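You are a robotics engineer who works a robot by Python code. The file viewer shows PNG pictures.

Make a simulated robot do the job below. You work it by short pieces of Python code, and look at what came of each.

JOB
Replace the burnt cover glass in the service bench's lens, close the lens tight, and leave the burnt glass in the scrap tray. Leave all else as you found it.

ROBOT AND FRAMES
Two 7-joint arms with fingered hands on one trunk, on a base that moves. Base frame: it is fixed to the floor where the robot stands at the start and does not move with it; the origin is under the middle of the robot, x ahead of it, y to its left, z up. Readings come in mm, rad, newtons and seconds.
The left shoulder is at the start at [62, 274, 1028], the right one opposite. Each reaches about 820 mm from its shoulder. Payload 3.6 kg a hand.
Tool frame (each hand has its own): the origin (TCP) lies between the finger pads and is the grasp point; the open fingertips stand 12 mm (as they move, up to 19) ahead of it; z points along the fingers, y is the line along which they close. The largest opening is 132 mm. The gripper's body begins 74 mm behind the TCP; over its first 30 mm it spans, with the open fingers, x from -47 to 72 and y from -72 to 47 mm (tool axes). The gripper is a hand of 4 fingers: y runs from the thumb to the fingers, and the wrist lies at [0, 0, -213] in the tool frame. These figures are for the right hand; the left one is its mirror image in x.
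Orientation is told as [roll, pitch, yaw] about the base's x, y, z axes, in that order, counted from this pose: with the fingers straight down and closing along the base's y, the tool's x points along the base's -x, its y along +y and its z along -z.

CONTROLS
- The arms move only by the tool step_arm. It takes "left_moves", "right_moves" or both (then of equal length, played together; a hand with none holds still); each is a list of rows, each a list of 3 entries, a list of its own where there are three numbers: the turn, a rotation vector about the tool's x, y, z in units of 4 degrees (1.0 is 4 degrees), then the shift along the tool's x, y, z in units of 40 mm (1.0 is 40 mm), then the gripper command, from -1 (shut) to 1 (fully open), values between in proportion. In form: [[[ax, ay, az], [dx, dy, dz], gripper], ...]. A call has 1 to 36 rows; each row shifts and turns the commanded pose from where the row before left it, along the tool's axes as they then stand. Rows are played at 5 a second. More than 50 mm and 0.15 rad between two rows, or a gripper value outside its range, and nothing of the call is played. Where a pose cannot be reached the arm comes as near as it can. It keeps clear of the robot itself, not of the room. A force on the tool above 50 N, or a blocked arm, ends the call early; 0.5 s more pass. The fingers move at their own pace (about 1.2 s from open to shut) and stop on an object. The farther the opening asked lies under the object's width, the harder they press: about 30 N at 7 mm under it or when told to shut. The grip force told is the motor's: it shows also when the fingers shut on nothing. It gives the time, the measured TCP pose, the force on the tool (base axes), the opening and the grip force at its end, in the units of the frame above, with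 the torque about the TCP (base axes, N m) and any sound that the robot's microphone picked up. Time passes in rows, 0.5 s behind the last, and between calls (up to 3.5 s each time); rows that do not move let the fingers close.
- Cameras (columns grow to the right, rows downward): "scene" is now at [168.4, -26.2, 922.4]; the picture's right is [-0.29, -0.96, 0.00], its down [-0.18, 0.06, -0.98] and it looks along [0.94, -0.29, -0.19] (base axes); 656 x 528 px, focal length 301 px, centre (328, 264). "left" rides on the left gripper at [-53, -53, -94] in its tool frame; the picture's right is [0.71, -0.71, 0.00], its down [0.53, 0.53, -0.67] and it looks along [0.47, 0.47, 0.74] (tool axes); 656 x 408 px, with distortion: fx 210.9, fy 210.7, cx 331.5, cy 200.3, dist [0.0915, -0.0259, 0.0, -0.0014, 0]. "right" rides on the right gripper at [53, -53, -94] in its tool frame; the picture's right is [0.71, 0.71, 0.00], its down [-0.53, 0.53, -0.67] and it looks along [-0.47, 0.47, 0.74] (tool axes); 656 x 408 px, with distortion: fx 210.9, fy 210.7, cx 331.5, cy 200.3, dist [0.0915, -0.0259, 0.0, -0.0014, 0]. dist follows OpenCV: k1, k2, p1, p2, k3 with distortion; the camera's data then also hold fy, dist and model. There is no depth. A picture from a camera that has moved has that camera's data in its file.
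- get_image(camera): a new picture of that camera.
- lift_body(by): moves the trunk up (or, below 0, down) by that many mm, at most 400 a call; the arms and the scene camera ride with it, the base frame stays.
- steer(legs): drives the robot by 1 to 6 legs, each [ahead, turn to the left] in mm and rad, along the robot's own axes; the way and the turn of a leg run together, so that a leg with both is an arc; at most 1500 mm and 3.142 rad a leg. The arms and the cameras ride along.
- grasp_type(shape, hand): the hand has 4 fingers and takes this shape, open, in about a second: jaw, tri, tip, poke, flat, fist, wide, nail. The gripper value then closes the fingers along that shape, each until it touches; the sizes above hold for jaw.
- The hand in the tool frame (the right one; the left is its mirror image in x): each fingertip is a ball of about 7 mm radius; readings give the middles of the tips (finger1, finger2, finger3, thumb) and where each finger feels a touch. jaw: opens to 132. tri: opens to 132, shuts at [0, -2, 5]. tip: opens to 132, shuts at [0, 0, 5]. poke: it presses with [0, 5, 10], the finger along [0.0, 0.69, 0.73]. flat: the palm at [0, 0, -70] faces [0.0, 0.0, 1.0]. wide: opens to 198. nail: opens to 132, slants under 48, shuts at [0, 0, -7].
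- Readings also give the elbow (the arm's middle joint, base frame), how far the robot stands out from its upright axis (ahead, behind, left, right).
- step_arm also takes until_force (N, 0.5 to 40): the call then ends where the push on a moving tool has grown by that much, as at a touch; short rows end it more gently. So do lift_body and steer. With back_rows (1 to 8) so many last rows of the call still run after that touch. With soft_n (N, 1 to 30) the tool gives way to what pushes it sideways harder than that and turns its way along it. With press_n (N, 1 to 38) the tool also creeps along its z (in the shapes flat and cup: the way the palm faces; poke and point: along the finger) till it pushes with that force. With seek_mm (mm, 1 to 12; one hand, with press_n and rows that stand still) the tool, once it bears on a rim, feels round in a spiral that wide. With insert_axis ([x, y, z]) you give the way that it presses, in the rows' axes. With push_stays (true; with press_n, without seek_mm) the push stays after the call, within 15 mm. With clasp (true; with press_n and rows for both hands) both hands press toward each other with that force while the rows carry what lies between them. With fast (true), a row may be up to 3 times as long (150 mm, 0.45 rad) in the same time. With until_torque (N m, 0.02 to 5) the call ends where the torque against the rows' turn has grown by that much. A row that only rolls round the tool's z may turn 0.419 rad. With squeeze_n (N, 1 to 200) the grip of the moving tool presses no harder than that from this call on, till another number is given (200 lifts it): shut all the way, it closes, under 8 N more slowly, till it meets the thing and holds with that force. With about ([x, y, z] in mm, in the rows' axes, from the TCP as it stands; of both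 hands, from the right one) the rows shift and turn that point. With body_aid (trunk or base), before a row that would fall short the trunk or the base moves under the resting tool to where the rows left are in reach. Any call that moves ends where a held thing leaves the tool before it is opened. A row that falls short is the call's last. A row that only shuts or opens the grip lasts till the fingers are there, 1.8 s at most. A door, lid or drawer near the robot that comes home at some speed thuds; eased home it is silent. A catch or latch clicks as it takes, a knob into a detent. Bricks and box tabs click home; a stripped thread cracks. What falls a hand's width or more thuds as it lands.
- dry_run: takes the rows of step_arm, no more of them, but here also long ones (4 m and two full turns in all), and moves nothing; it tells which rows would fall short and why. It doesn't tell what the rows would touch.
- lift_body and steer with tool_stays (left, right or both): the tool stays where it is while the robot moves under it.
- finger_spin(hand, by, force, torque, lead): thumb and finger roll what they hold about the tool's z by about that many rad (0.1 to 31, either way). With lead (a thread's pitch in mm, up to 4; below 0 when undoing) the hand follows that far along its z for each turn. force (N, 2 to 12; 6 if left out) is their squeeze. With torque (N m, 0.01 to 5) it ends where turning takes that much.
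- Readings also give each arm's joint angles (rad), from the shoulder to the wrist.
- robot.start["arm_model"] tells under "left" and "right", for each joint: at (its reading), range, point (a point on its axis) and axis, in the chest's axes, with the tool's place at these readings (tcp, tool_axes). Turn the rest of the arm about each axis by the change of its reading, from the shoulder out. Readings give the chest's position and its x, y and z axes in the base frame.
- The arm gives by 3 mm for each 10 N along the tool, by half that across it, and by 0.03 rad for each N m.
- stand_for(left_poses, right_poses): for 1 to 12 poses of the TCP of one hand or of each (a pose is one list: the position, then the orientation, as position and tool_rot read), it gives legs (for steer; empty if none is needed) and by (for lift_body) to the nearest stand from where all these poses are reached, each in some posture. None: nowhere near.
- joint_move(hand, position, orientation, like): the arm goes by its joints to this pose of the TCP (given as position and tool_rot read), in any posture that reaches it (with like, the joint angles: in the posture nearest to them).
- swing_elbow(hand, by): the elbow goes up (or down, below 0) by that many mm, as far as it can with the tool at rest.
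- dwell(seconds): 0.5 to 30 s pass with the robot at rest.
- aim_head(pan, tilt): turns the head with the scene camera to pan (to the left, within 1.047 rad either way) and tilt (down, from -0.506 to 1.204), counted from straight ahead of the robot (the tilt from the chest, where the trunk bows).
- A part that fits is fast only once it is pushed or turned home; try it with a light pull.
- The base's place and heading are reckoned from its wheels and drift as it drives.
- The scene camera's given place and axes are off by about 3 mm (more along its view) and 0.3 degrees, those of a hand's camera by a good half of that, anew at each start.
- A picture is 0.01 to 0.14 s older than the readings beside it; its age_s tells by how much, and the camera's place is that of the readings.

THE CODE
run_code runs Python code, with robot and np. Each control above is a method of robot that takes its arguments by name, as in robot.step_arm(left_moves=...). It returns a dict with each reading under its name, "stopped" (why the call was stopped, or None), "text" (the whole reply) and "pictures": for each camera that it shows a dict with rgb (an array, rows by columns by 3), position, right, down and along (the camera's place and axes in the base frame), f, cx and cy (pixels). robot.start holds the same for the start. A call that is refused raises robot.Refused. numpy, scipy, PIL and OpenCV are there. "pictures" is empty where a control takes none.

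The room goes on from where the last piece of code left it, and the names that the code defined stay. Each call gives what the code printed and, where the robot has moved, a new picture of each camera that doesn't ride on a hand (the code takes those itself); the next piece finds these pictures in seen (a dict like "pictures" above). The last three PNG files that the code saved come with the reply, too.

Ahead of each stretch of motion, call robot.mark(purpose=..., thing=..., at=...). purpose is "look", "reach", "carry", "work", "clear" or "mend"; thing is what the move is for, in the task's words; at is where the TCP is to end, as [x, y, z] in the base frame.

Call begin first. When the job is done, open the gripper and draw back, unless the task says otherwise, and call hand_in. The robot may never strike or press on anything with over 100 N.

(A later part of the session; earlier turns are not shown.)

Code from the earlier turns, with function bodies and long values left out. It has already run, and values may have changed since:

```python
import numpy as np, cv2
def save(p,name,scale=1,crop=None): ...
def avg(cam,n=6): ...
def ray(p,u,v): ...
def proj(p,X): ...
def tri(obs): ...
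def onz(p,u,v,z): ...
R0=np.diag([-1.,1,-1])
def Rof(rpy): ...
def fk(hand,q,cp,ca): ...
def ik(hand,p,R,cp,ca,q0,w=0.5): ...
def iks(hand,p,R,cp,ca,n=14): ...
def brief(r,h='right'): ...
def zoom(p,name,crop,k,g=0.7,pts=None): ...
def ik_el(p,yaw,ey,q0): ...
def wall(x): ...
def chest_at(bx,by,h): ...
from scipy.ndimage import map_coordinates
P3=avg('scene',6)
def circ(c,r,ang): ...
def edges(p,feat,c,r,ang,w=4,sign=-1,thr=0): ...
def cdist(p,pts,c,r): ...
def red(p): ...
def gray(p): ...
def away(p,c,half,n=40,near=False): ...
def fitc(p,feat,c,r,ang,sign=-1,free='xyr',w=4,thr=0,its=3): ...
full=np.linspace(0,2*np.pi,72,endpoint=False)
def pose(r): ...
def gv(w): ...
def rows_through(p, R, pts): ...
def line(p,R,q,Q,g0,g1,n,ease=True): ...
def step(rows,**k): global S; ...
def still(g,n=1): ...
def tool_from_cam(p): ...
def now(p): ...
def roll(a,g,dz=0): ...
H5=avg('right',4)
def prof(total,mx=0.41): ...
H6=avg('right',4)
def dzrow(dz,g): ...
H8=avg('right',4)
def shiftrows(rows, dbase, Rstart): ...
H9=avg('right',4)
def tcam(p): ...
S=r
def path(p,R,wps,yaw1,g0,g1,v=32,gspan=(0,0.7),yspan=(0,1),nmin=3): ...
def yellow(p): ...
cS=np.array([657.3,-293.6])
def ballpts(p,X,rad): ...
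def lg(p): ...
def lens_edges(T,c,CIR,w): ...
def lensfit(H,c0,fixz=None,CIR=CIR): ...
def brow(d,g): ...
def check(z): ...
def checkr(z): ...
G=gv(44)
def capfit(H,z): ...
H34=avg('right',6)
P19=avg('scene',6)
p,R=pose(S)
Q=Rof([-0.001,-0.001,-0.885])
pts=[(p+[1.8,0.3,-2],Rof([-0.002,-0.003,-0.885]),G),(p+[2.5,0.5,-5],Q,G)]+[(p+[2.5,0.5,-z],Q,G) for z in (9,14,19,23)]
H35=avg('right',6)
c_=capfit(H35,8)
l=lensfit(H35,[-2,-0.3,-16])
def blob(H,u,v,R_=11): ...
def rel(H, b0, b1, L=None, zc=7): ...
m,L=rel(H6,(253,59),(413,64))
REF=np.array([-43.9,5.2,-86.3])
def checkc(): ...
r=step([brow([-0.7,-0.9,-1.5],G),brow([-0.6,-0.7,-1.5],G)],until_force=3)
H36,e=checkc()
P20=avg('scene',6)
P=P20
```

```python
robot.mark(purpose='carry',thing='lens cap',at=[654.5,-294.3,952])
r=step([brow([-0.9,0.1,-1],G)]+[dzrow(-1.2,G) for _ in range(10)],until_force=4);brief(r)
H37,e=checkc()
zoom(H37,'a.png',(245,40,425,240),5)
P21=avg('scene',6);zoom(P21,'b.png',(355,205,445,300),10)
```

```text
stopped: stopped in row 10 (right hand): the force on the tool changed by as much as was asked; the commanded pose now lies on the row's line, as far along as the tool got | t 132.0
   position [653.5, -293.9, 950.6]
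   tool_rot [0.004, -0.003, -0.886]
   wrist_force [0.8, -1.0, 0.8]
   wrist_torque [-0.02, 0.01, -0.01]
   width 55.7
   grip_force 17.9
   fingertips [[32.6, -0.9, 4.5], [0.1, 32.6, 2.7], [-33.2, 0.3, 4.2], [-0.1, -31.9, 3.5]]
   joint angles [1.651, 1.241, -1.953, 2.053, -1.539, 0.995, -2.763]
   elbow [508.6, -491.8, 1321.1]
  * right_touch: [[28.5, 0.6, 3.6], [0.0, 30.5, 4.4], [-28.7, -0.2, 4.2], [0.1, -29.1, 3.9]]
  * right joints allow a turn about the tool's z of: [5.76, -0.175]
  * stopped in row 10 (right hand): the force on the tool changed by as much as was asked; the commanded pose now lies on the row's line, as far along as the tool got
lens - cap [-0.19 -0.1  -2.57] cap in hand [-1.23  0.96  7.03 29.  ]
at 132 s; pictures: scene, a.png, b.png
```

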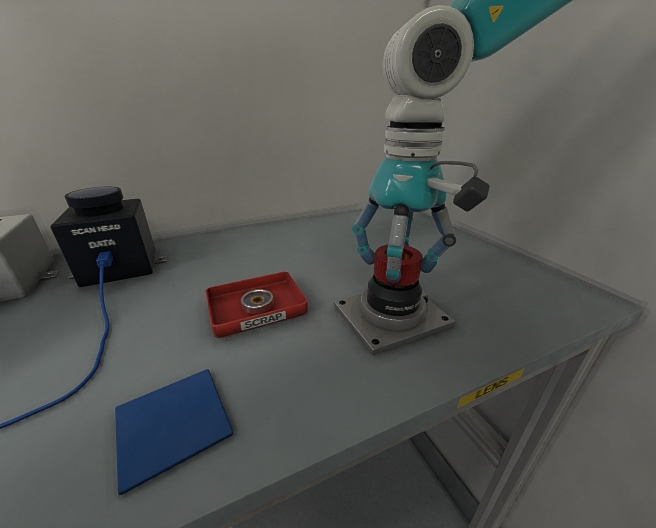

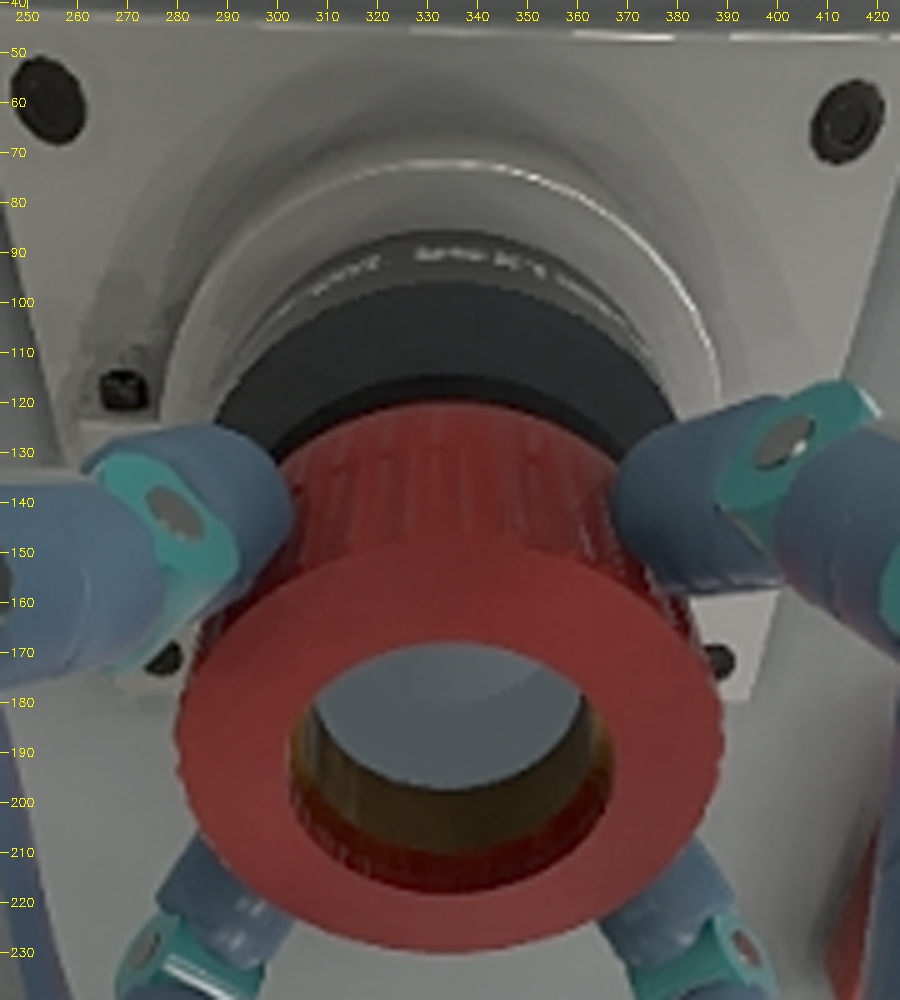

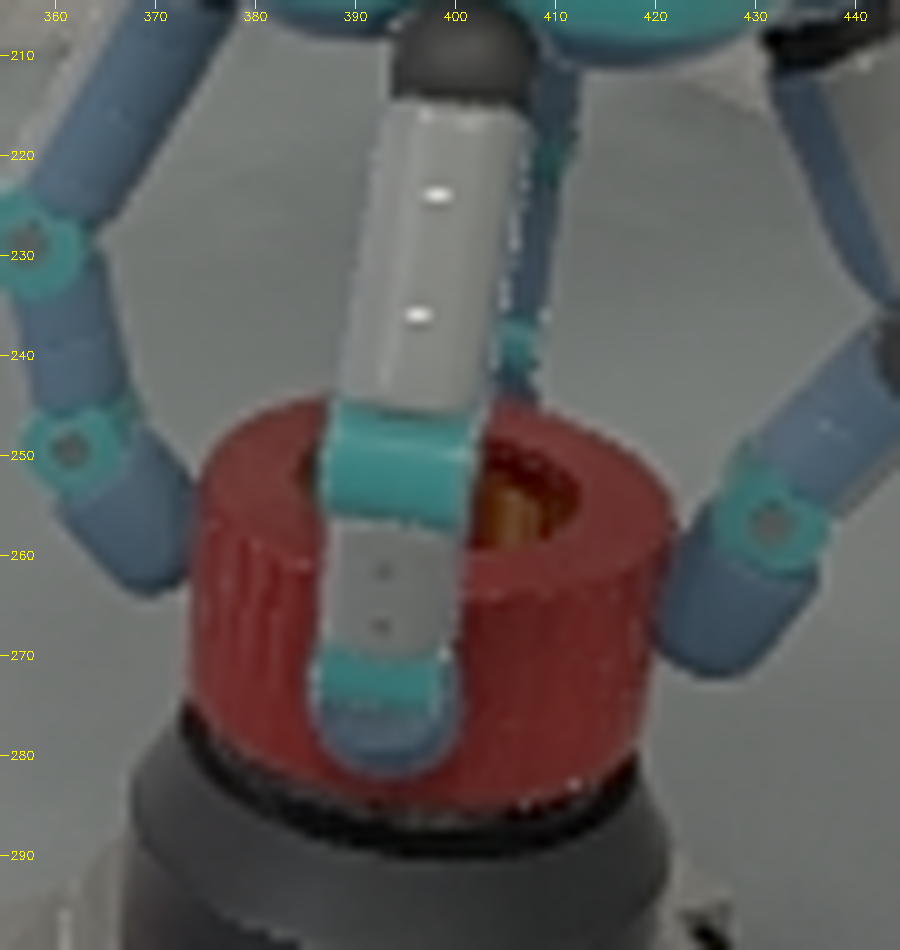

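```python
robot.mark(purpose='work',thing='lens cap',at=[654,-294.3,949.5])
angs=prof(5.6)
r=step([roll(a,G) for a in angs],press_n=5,until_torque=0.5);brief(r)
def capz(H): 
    return fitc(H,red(H),[654,-295,957],29,full,free='xyz')[0]
H38=avg('right',6);print(capfit(H38,7),capz(H38))
zoom(H38,'a.png',(245,40,425,240),5)
P22=avg('scene',8);zoom(P22,'b.png',(355,225,445,320),10)
def caph(P):
    l=fitc(P,gray(P),[*cS,888],35.5,away(P,cS,1.3,near=True),sign=1,free='z')[0]
    return fitc(P,red(P),[*cS,927.5],29,away(P,cS,0.45,near=True),free='z')[0][2]-l[2]
print('cap bottom over collar: start',caph(P3),'thread start',caph(P21),'now',caph(P22))
```

```text
stopped: None | t 135.9
   position [655.3, -295.3, 950.0]
   tool_rot [0.004, -0.002, -0.2]
   wrist_force [0.8, -3.9, 4.6]
   wrist_torque [-0.01, 0.02, 0.05]
   width 55.7
   grip_force 18.1
   fingertips [[32.6, -0.9, 4.5], [0.1, 32.6, 2.7], [-33.2, 0.3, 4.2], [0.5, -33.2, 3.5]]
   joint angles [1.478, 1.269, -1.735, 2.053, -1.592, 1.112, 2.833]
   elbow [501.1, -508.3, 1290.3]
  * right_touch: [[28.7, 0.7, 4.3], [0.2, 29.1, 4.5], [-29.6, -0.4, 3.6], [0.5, -28.5, 4.0]]
  * right joints allow a turn about the tool's z of: [0.175, -5.76]
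[-1.17  1.06  7.16 29.  ] [ 653.51 -295.28  957.68   29.  ]
cap bottom over collar: start 38.39007201859158 thread start 41.547119438664026 now 40.785438944919406
at 136 s; pictures: scene, a.png, b.png
```

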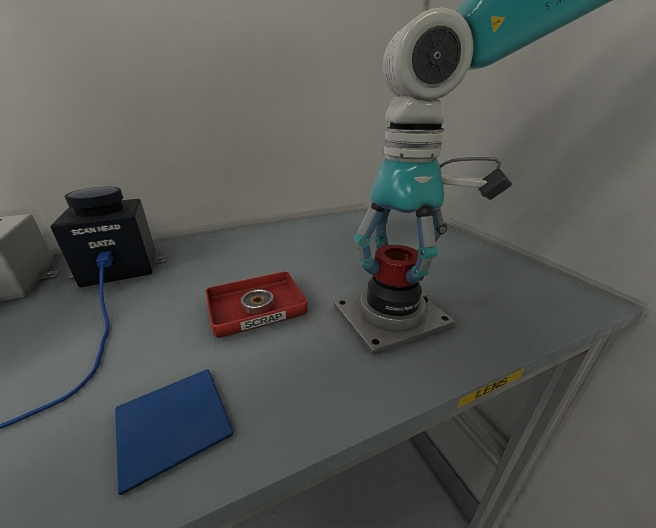

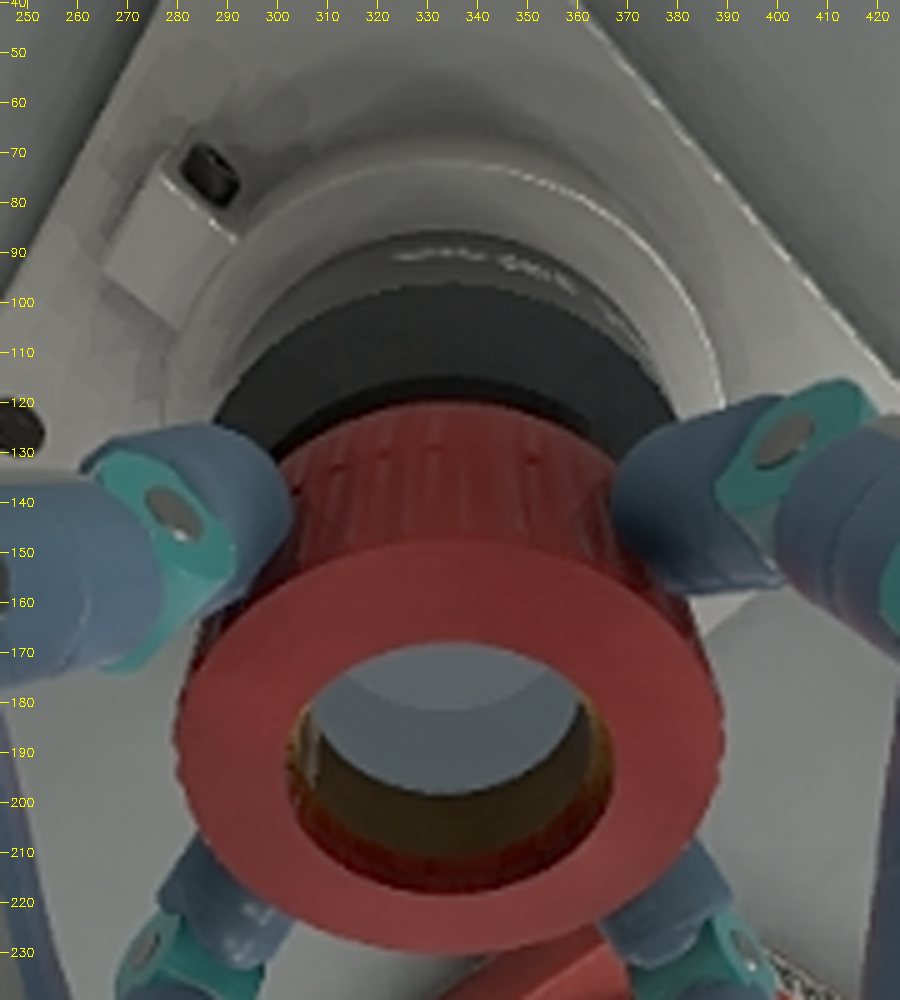

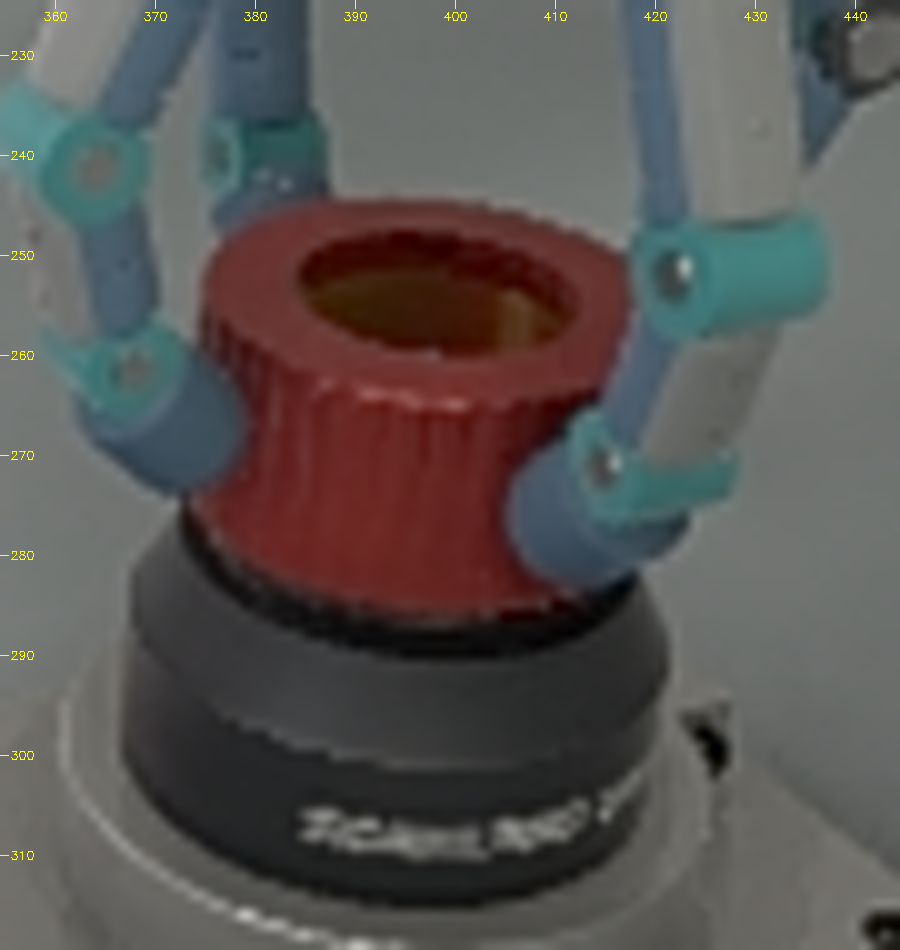

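```python
O=gv(72)
robot.mark(purpose='work',thing='lens cap',at=[654.5,-294.5,948.5])
for k in range(2):
    r=step(still(O,1)+[roll(-a,O) for a in angs]+still(G,1),squeeze_n=18)
    print(r['stopped'],r['right_position'],r['right_wrist_force'],r['right_fingertips'],r['right_joint angles'],r['right_elbow'])
    assert r['stopped'] is None
    r=step([roll(a,G) for a in angs],press_n=3,until_torque=0.3);brief(r)
    P23=avg('scene',8);print('cap bottom',caph(P23))
    if r['stopped']: break
H39=avg('right',6);print(capfit(H39,7),capz(H39))
zoom(H39,'a.png',(245,40,425,240),5);zoom(P23,'b.png',(355,225,445,320),10)
```

```text
None [653.9, -294.4, 947.4] [0.5, -0.7, -0.4] [[32.0, 0.2, 4.6], [0.0, 33.0, 5.0], [-34.6, 0.0, 5.2], [0.6, -33.1, 5.4]] [1.494, 1.262, -1.77, 2.054, -1.599, 1.086, -2.758] [502.9, -499.7, 1296.2]
stopped: None | t 146.1
   position [652.6, -294.0, 946.2]
   tool_rot [-0.002, -0.004, -0.198]
   wrist_force [-1.0, -3.0, 2.8]
   wrist_torque [-0.01, 0.05, 0.03]
   width 55.0
   grip_force 17.8
   fingertips [[32.0, 0.2, 4.6], [0.0, 33.0, 5.0], [-34.6, 0.0, 5.2], [0.6, -33.1, 5.4]]
   joint angles [1.262, 1.264, -1.475, 2.051, -1.667, 1.243, 2.834]
   elbow [493.1, -517.9, 1256.2]
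  * right_touch: [[28.4, -0.1, 3.7], [0.4, 30.6, 4.8], [-29.5, 0.7, 5.0], [0.8, -29.4, 5.5]]
  * right joints allow a turn about the tool's z of: [0.175, -5.76]
cap bottom 39.82365438710201
None [651.6, -294.3, 943.9] [-1.2, -1.6, -0.6] [[32.0, 0.2, 4.6], [-0.5, 33.8, 4.4], [-35.2, 0.0, 5.1], [0.0, -32.3, 3.7]] [1.365, 1.269, -1.604, 2.056, -1.637, 1.175, -2.758] [498.4, -511.9, 1271.0]
stopped: None | t 155.9
   position [652.1, -296.0, 941.9]
   tool_rot [0.003, -0.005, -0.206]
   wrist_force [-1.2, -3.3, 2.6]
   wrist_torque [0.02, 0.02, 0.04]
   width 56.0
   grip_force 18.1
   fingertips [[32.0, 0.2, 4.6], [-0.5, 33.8, 4.4], [-35.2, 0.0, 5.1], [-0.5, -32.9, 4.3]]
   joint angles [1.105, 1.248, -1.276, 2.051, -1.71, 1.344, 2.826]
   elbow [487.4, -522.7, 1222.3]
  * right_touch: [[27.8, 0.9, 4.0], [-1.5, 29.8, 4.7], [-30.7, 0.7, 5.2], [-1.8, -29.1, 3.7]]
  * right joints allow a turn about the tool's z of: [0.175, -5.76]
cap bottom 38.86268142819506
[-3.15 -1.63 11.1  29.  ] [ 654.01 -294.47  955.55   29.  ]
at 156 s; pictures: scene, a.png, b.png
```

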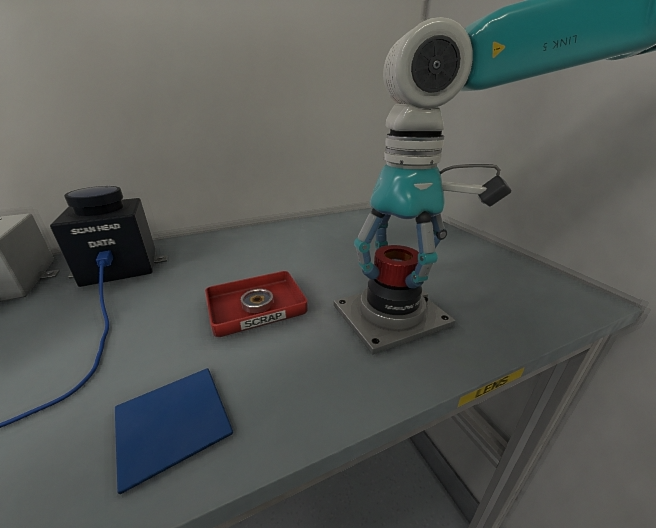

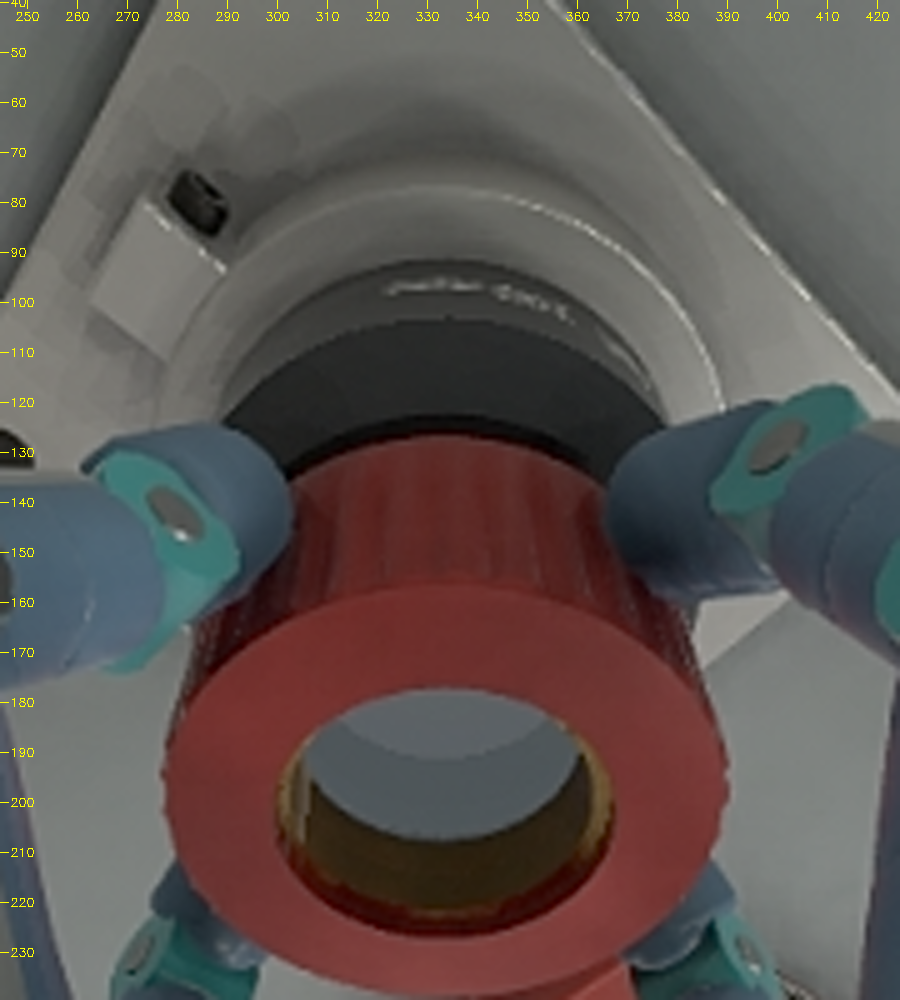

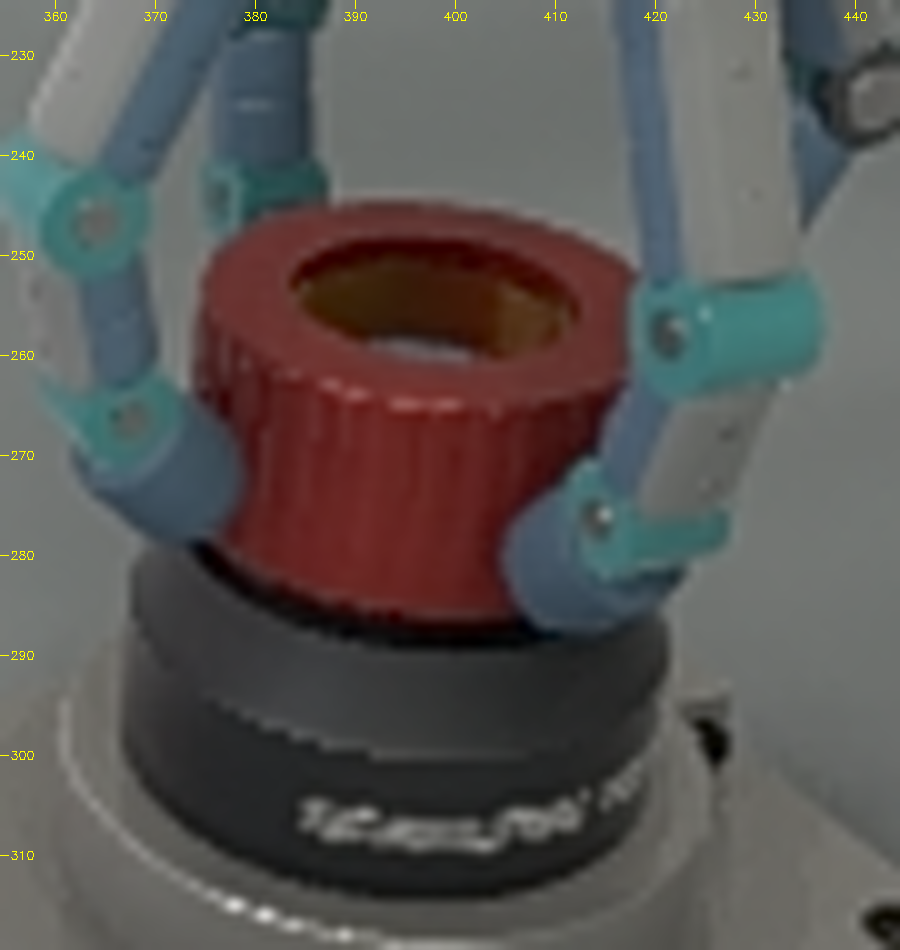

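```python
robot.mark(purpose='work',thing='lens cap',at=[654.4,-294.6,947.5])
p,R=pose(S)
ab=prof(4.6)
rows=shiftrows([roll(-a,O) for a in ab],[1.6,0.9,4.5],R)
# rows with a sideways shift count as ordinary rows, so keep that shift apart from the roll
r=step([brow([0,0,0],O),brow([1.6,0.9,1.5],O)]+[roll(-a,O,dz=-a*3/4.6) for a in ab]+still(G,1),squeeze_n=22)
print(r['stopped'],r['right_position'],r['right_tool_rot'],r['right_wrist_force'],r['right_fingertips'],r['right_joint angles'],r['right_elbow'])
assert r['stopped'] is None
at=[0.12,0.25,0.3,0.3,0.25,0.2]+[0.12]*26;print(sum(at))
r=step([roll(a,G,dz=a*0.16) for a in at],until_torque=0.35);brief(r)
P24=avg('scene',8);print('cap bottom',caph(P24))
H40=avg('right',6);print(capfit(H40,7),capz(H40))
zoom(H40,'a.png',(245,40,425,240),5);zoom(P24,'b.png',(355,225,445,320),10)
```

```text
None [654.9, -293.1, 945.7] [-0.002, 0.005, -1.886] [-1.2, -0.3, 0.4] [[31.4, -0.3, 4.2], [-0.6, 33.5, 5.7], [-35.2, 0.0, 5.1], [0.5, -33.1, 5.7]] [1.241, 1.26, -1.443, 2.044, -1.663, 1.257, -1.77] [493.1, -515.7, 1249.1]
4.54
stopped: stopped in row 12 (right hand): the torque grew by the amount asked; the commanded pose is now the measured one | t 165.0
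   position [654.9, -296.2, 944.7]
   tool_rot [0.004, 0.001, 2.335]
   wrist_force [2.3, -3.2, 0.4]
   wrist_torque [0.06, -0.01, -0.19]
   width 53.5
   grip_force 21.8
   fingertips [[31.4, -0.3, 4.2], [-0.6, 33.5, 5.7], [-34.8, 0.1, 5.2], [-0.1, -32.2, 4.3]]
   joint angles [1.176, 1.251, -1.365, 2.039, -1.686, 1.304, 0.283]
   elbow [489.6, -519.3, 1238.8]
  * right_touch: [[27.8, -0.3, 4.4], [-0.4, 29.6, 4.7], [-30.7, 0.3, 4.4], [-0.3, -29.1, 5.0]]
  * right joints allow a turn about the tool's z of: [2.618, -3.142]
  * stopped in row 12 (right hand): the torque grew by the amount asked; the commanded pose is now the measured one
cap bottom 37.944741869717745
[-1.33 -0.41 11.3  29.  ] [ 653.75 -294.2   956.73   29.  ]
at 165 s; pictures: scene, a.png, b.png
```

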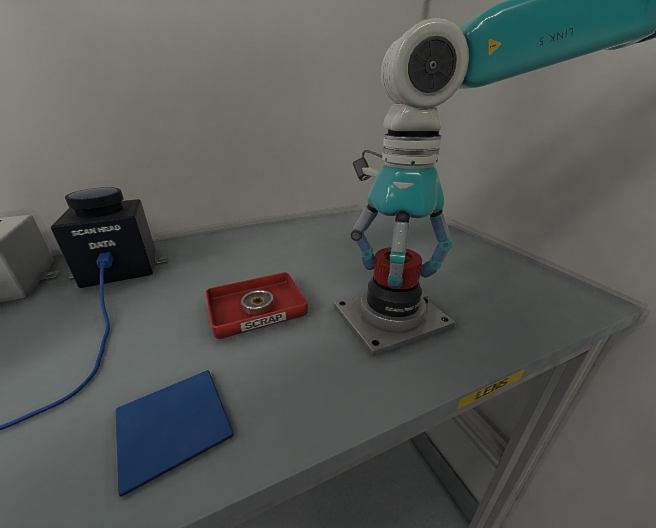

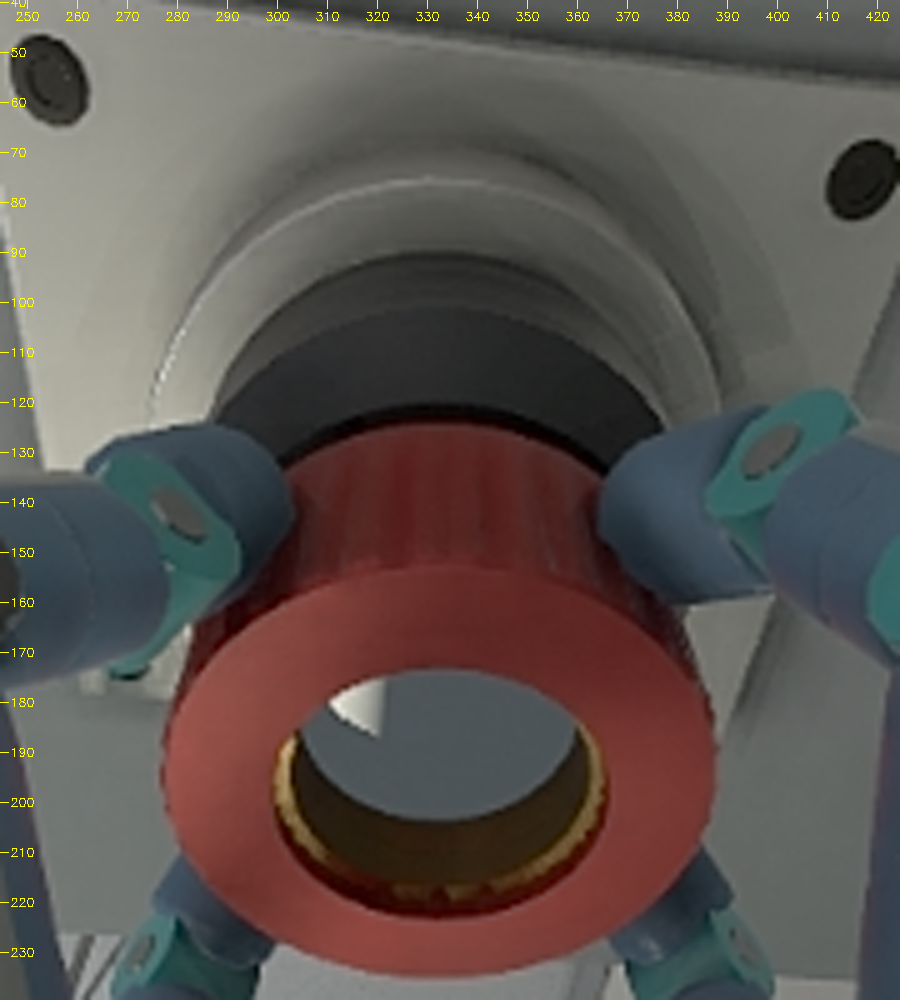

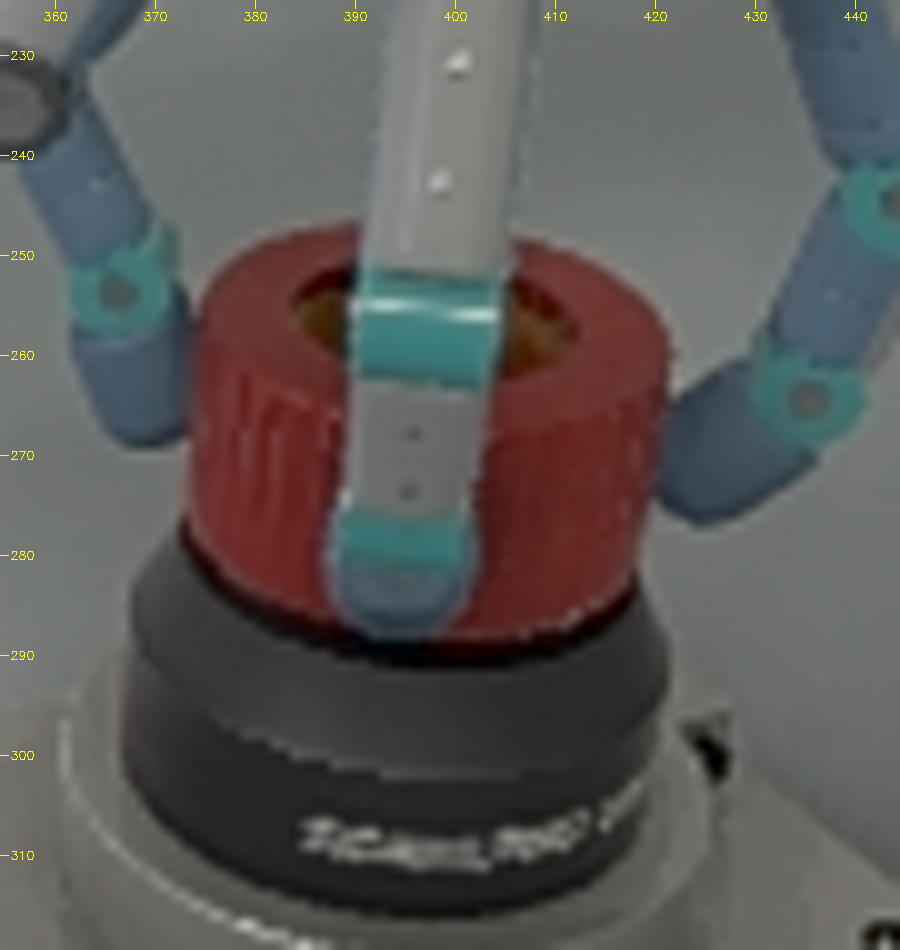

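```python
y0=S['right_tool_rot'][2]
r=step([roll(0.02,G) for _ in range(20)],until_torque=0.9);brief(r);print('turned',y0-r['right_tool_rot'][2])
H41=avg('right',6)
zoom(H41,'a.png',(245,40,425,240),5)
```

```text
stopped: stopped in row 7 (right hand): the torque grew by the amount asked; the commanded pose is now the measured one | t 167.1
   position [654.8, -295.9, 944.7]
   tool_rot [0.004, 0.005, 2.262]
   wrist_force [0.8, -2.8, 0.3]
   wrist_torque [-0.03, -0.05, 0.53]
   width 53.5
   grip_force 22.1
   fingertips [[31.6, -0.5, 3.8], [-0.6, 33.5, 5.7], [-34.8, 0.1, 5.2], [-0.1, -32.2, 4.3]]
   joint angles [1.173, 1.25, -1.36, 2.039, -1.691, 1.309, 0.361]
   elbow [491.0, -519.9, 1239.5]
  * right_touch: [[27.9, 0.1, 3.7], [0.3, 30.2, 5.4], [-30.7, 0.2, 5.1], [-0.1, -29.6, 4.4]]
  * right joints allow a turn about the tool's z of: [2.618, -3.316]
  * stopped in row 7 (right hand): the torque grew by the amount asked; the commanded pose is now the measured one
turned 0.07299999999999995
at 167 s; pictures: scene, a.png
```

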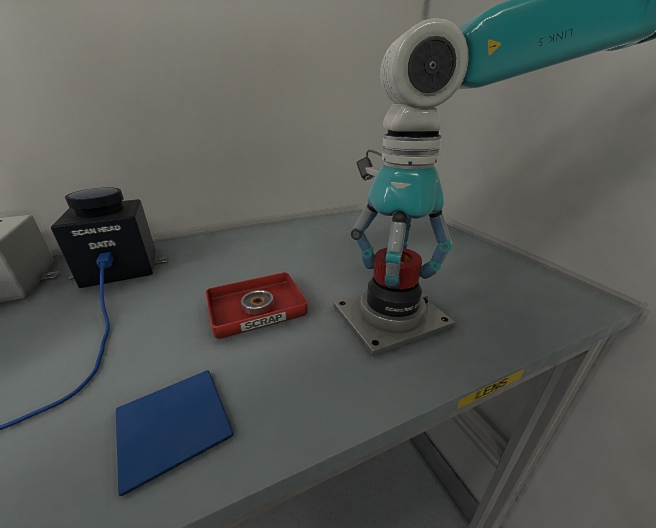

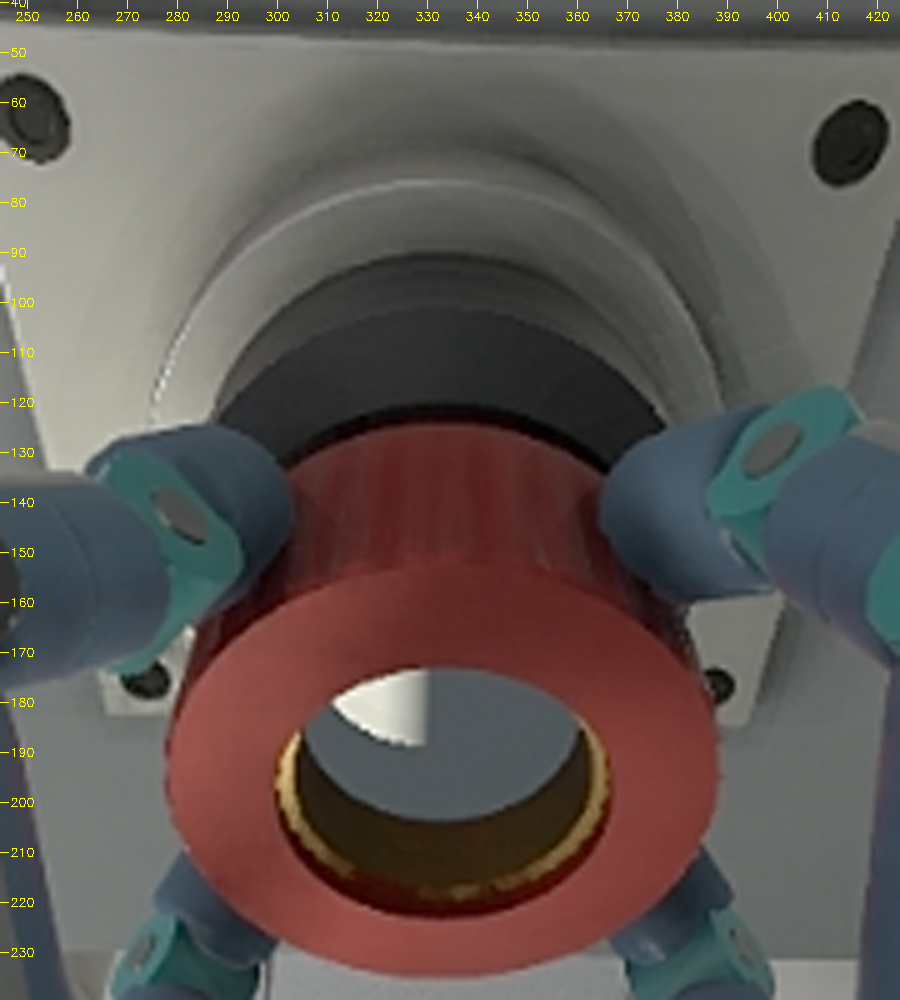

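```python
def knurl(H):
    T=tcam(H);c_=capfit(H,11)[:3];a=away(T,c_,0.55,n=221,near=True);g=np.array(H['rgb'],float).sum(2)
    v=np.mean([map_coordinates(g,proj(T,circ(c_-[0,0,dz],29,a))[:,::-1].T,order=3) for dz in np.arange(4,24,1.)],0)
    v=v-cv2.GaussianBlur(v.reshape(-1,1),(1,0),0,sigmaY=20).ravel();return v
k0,k1=knurl(H40),knurl(H41)
cc=[(round(s*0.005,3),round(float(np.corrcoef(k0[30:-30],np.roll(k1,-s)[30:-30])[0,1]),2)) for s in range(-28,29,2)];print(cc)
print(now(H40),now(H41))
```

```text
[(-0.14, 0.39), (-0.13, 0.37), (-0.12, 0.29), (-0.11, 0.16), (-0.1, -0.0), (-0.09, -0.18), (-0.08, -0.33), (-0.07, -0.43), (-0.06, -0.5), (-0.05, -0.53), (-0.04, -0.5), (-0.03, -0.4), (-0.02, -0.24), (-0.01, -0.03), (0.0, 0.18), (0.01, 0.4), (0.02, 0.62), (0.03, 0.82), (0.04, 0.94), (0.05, 0.93), (0.06, 0.78), (0.07, 0.57), (0.08, 0.33), (0.09, 0.08), (0.1, -0.17), (0.11, -0.41), (0.12, -0.59), (0.13, -0.67), (0.14, -0.66)]
(array([ 657.45, -296.6 ,  942.84]), [0.0059, 0.0034, 2.3327]) (array([ 657.36, -295.68,  944.64]), [0.0047, 0.006, 2.2606])
at 167 s; pictures: none, as the robot has not moved
```

```python
y0=S['right_tool_rot'][2]
r=step([roll(0.015,G) for _ in range(12)],until_torque=0.5);brief(r);print('turned',y0-r['right_tool_rot'][2])
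H42=avg('right',6);k2=knurl(H42)
cc=[(round(s*0.005,3),round(float(np.corrcoef(k1[30:-30],np.roll(k2,-s)[30:-30])[0,1]),2)) for s in range(-6,29,1)];print(max(cc,key=lambda x:x[1]),now(H41),now(H42))
```

```text
stopped: stopped in row 4 (right hand): the torque grew by the amount asked; the commanded pose is now the measured one | t 168.5
   position [654.8, -295.7, 944.6]
   tool_rot [0.002, 0.007, 2.25]
   wrist_force [-0.4, -3.7, 2.1]
   wrist_torque [0.02, 0.05, 0.64]
   width 53.5
   grip_force 21.5
   fingertips [[31.6, -0.5, 3.8], [-0.6, 33.5, 5.7], [-34.8, 0.1, 5.2], [-0.1, -32.2, 4.3]]
   joint angles [1.171, 1.25, -1.358, 2.039, -1.693, 1.309, 0.374]
   elbow [493.7, -518.7, 1237.7]
  * right_touch: [[28.0, -0.2, 3.6], [-0.5, 30.1, 5.1], [-30.3, 0.7, 4.8], [-0.1, -29.1, 5.1]]
  * right joints allow a turn about the tool's z of: [2.618, -3.316]
  * stopped in row 4 (right hand): the torque grew by the amount asked; the commanded pose is now the measured one
turned 0.01200000000000001
(0.01, 0.99) (array([ 657.36, -295.68,  944.64]), [0.0047, 0.006, 2.2606]) (array([ 655.86, -295.42,  942.48]), [0.003, 0.0091, 2.2488])
at 168 s; pictures: scene
```

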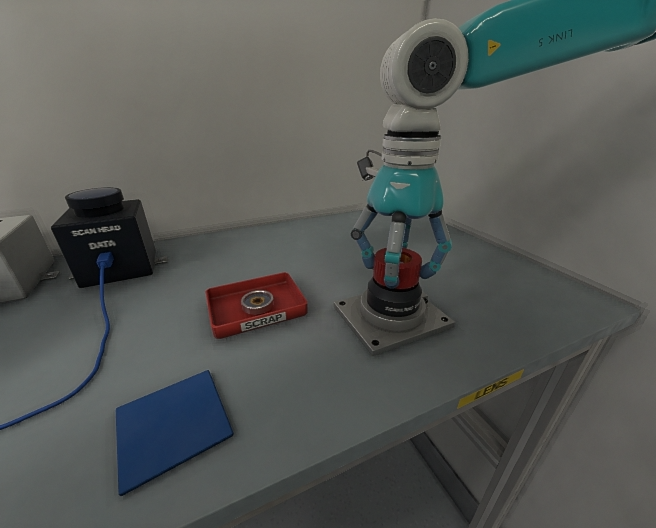

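```python
robot.mark(purpose='clear',thing='lens cap',at=[640,-265,1070])
r=step(still(gv(78),1),squeeze_n=200)
p,R=pose(S)
rows=path(p,R,[[654.8,-295.5,985],[648,-282,1035],[640,-265,1070]],2.25,gv(78),1,v=28,gspan=(0.3,0.9))
brief(step(rows+still(1,1)))
H43=avg('right',6);save(H43,'r.png',2)
P25=avg('scene',8);print('cap bottom',caph(P25),'at start',caph(P3))
print(fitc(P25,red(P25),[*cS,956],29,away(P25,cS,1.6),free='xy'),fitc(P3,red(P3),[*cS,956],29,away(P3,cS,1.6),free='xy'))
zoom(P25,'b.png',(190,220,470,370),4)
```

```text
stopped: None | t 172.1
   position [638.4, -265.4, 1070.6]
   tool_rot [0.003, 0.006, 2.245]
   wrist_force [0.0, -0.1, 0.4]
   wrist_torque [0.0, -0.04, 0.0]
   width 131.3
   grip_force 0.1
   fingertips [[73.3, 0.0, 4.8], [0.5, 73.0, 5.0], [-72.9, -0.2, 5.1], [-0.3, -72.3, 5.9]]
   joint angles [1.386, 1.302, -1.203, 2.145, -1.426, 1.532, 0.468]
   elbow [491.9, -514.9, 1293.1]
  * right joints allow a turn about the tool's z of: [2.443, -3.491]
cap bottom 38.54254996477937 at start 38.39007201859158
(array([ 657.3 , -293.53,  956.  ,   29.  ]), 0.09, 40) (array([ 657.24, -293.5 ,  956.  ,   29.  ]), 0.07, 40)
at 172 s; pictures: scene, r.png, b.png
```

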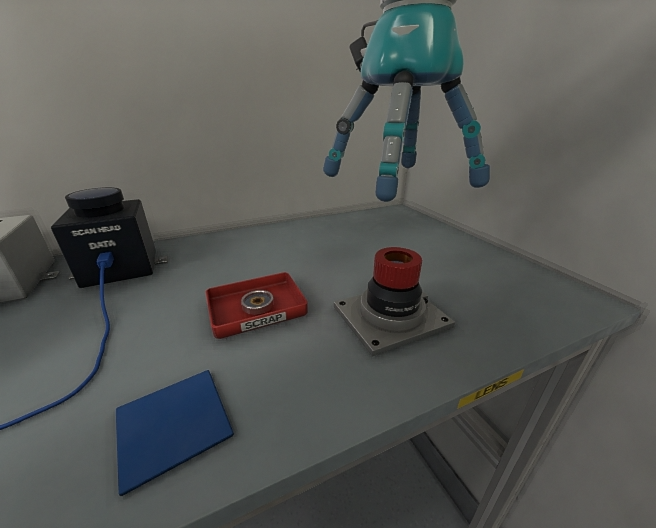

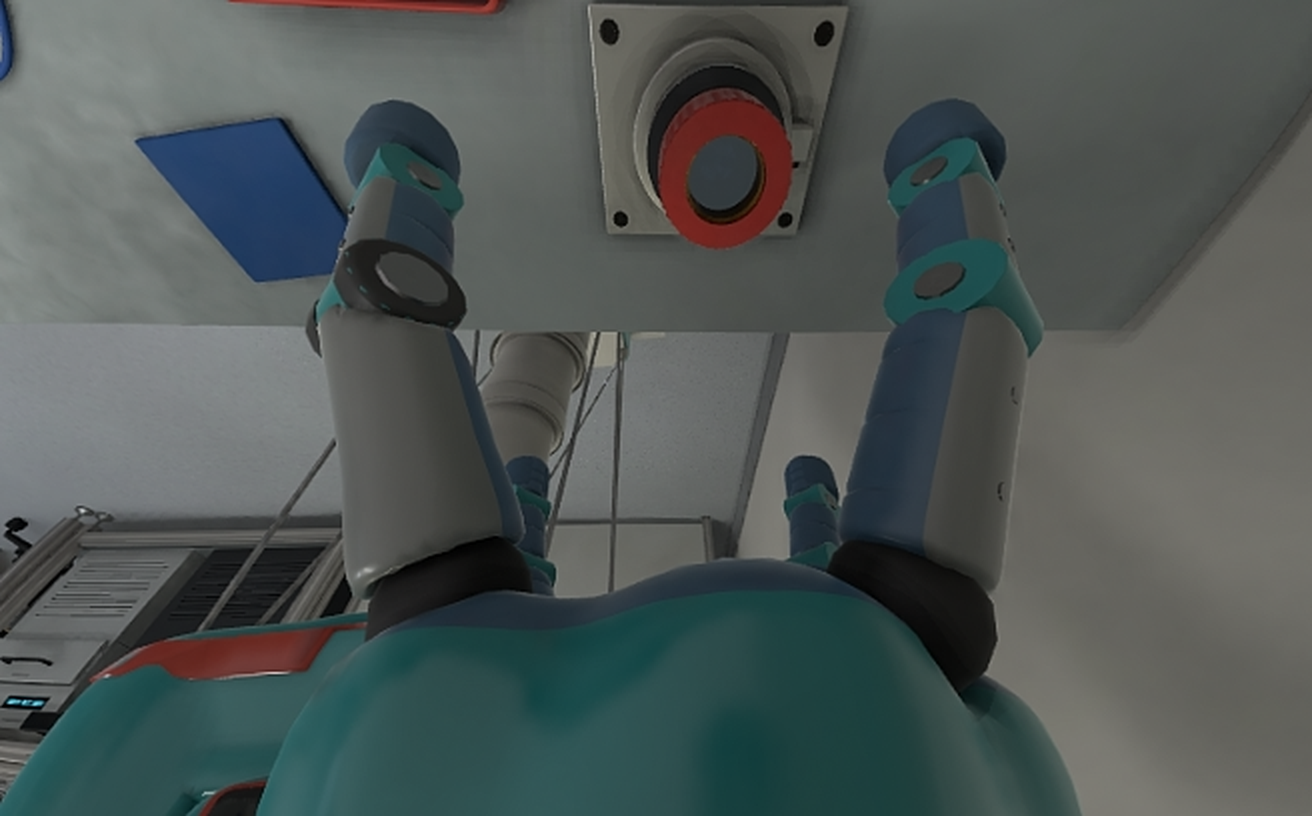

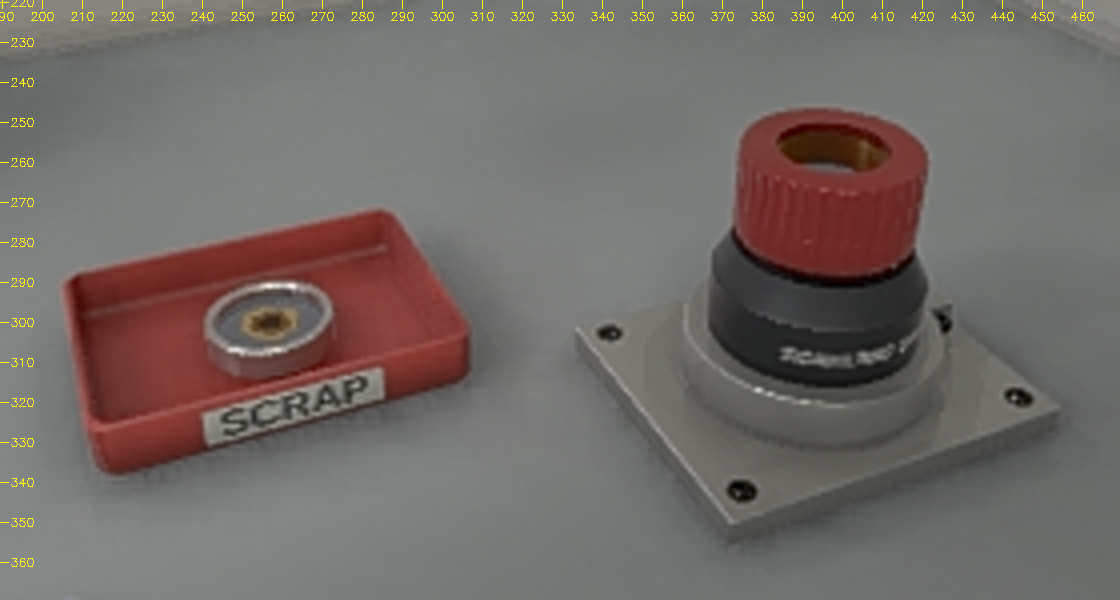

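Request:
hand_in()

```text
Handed in.
```

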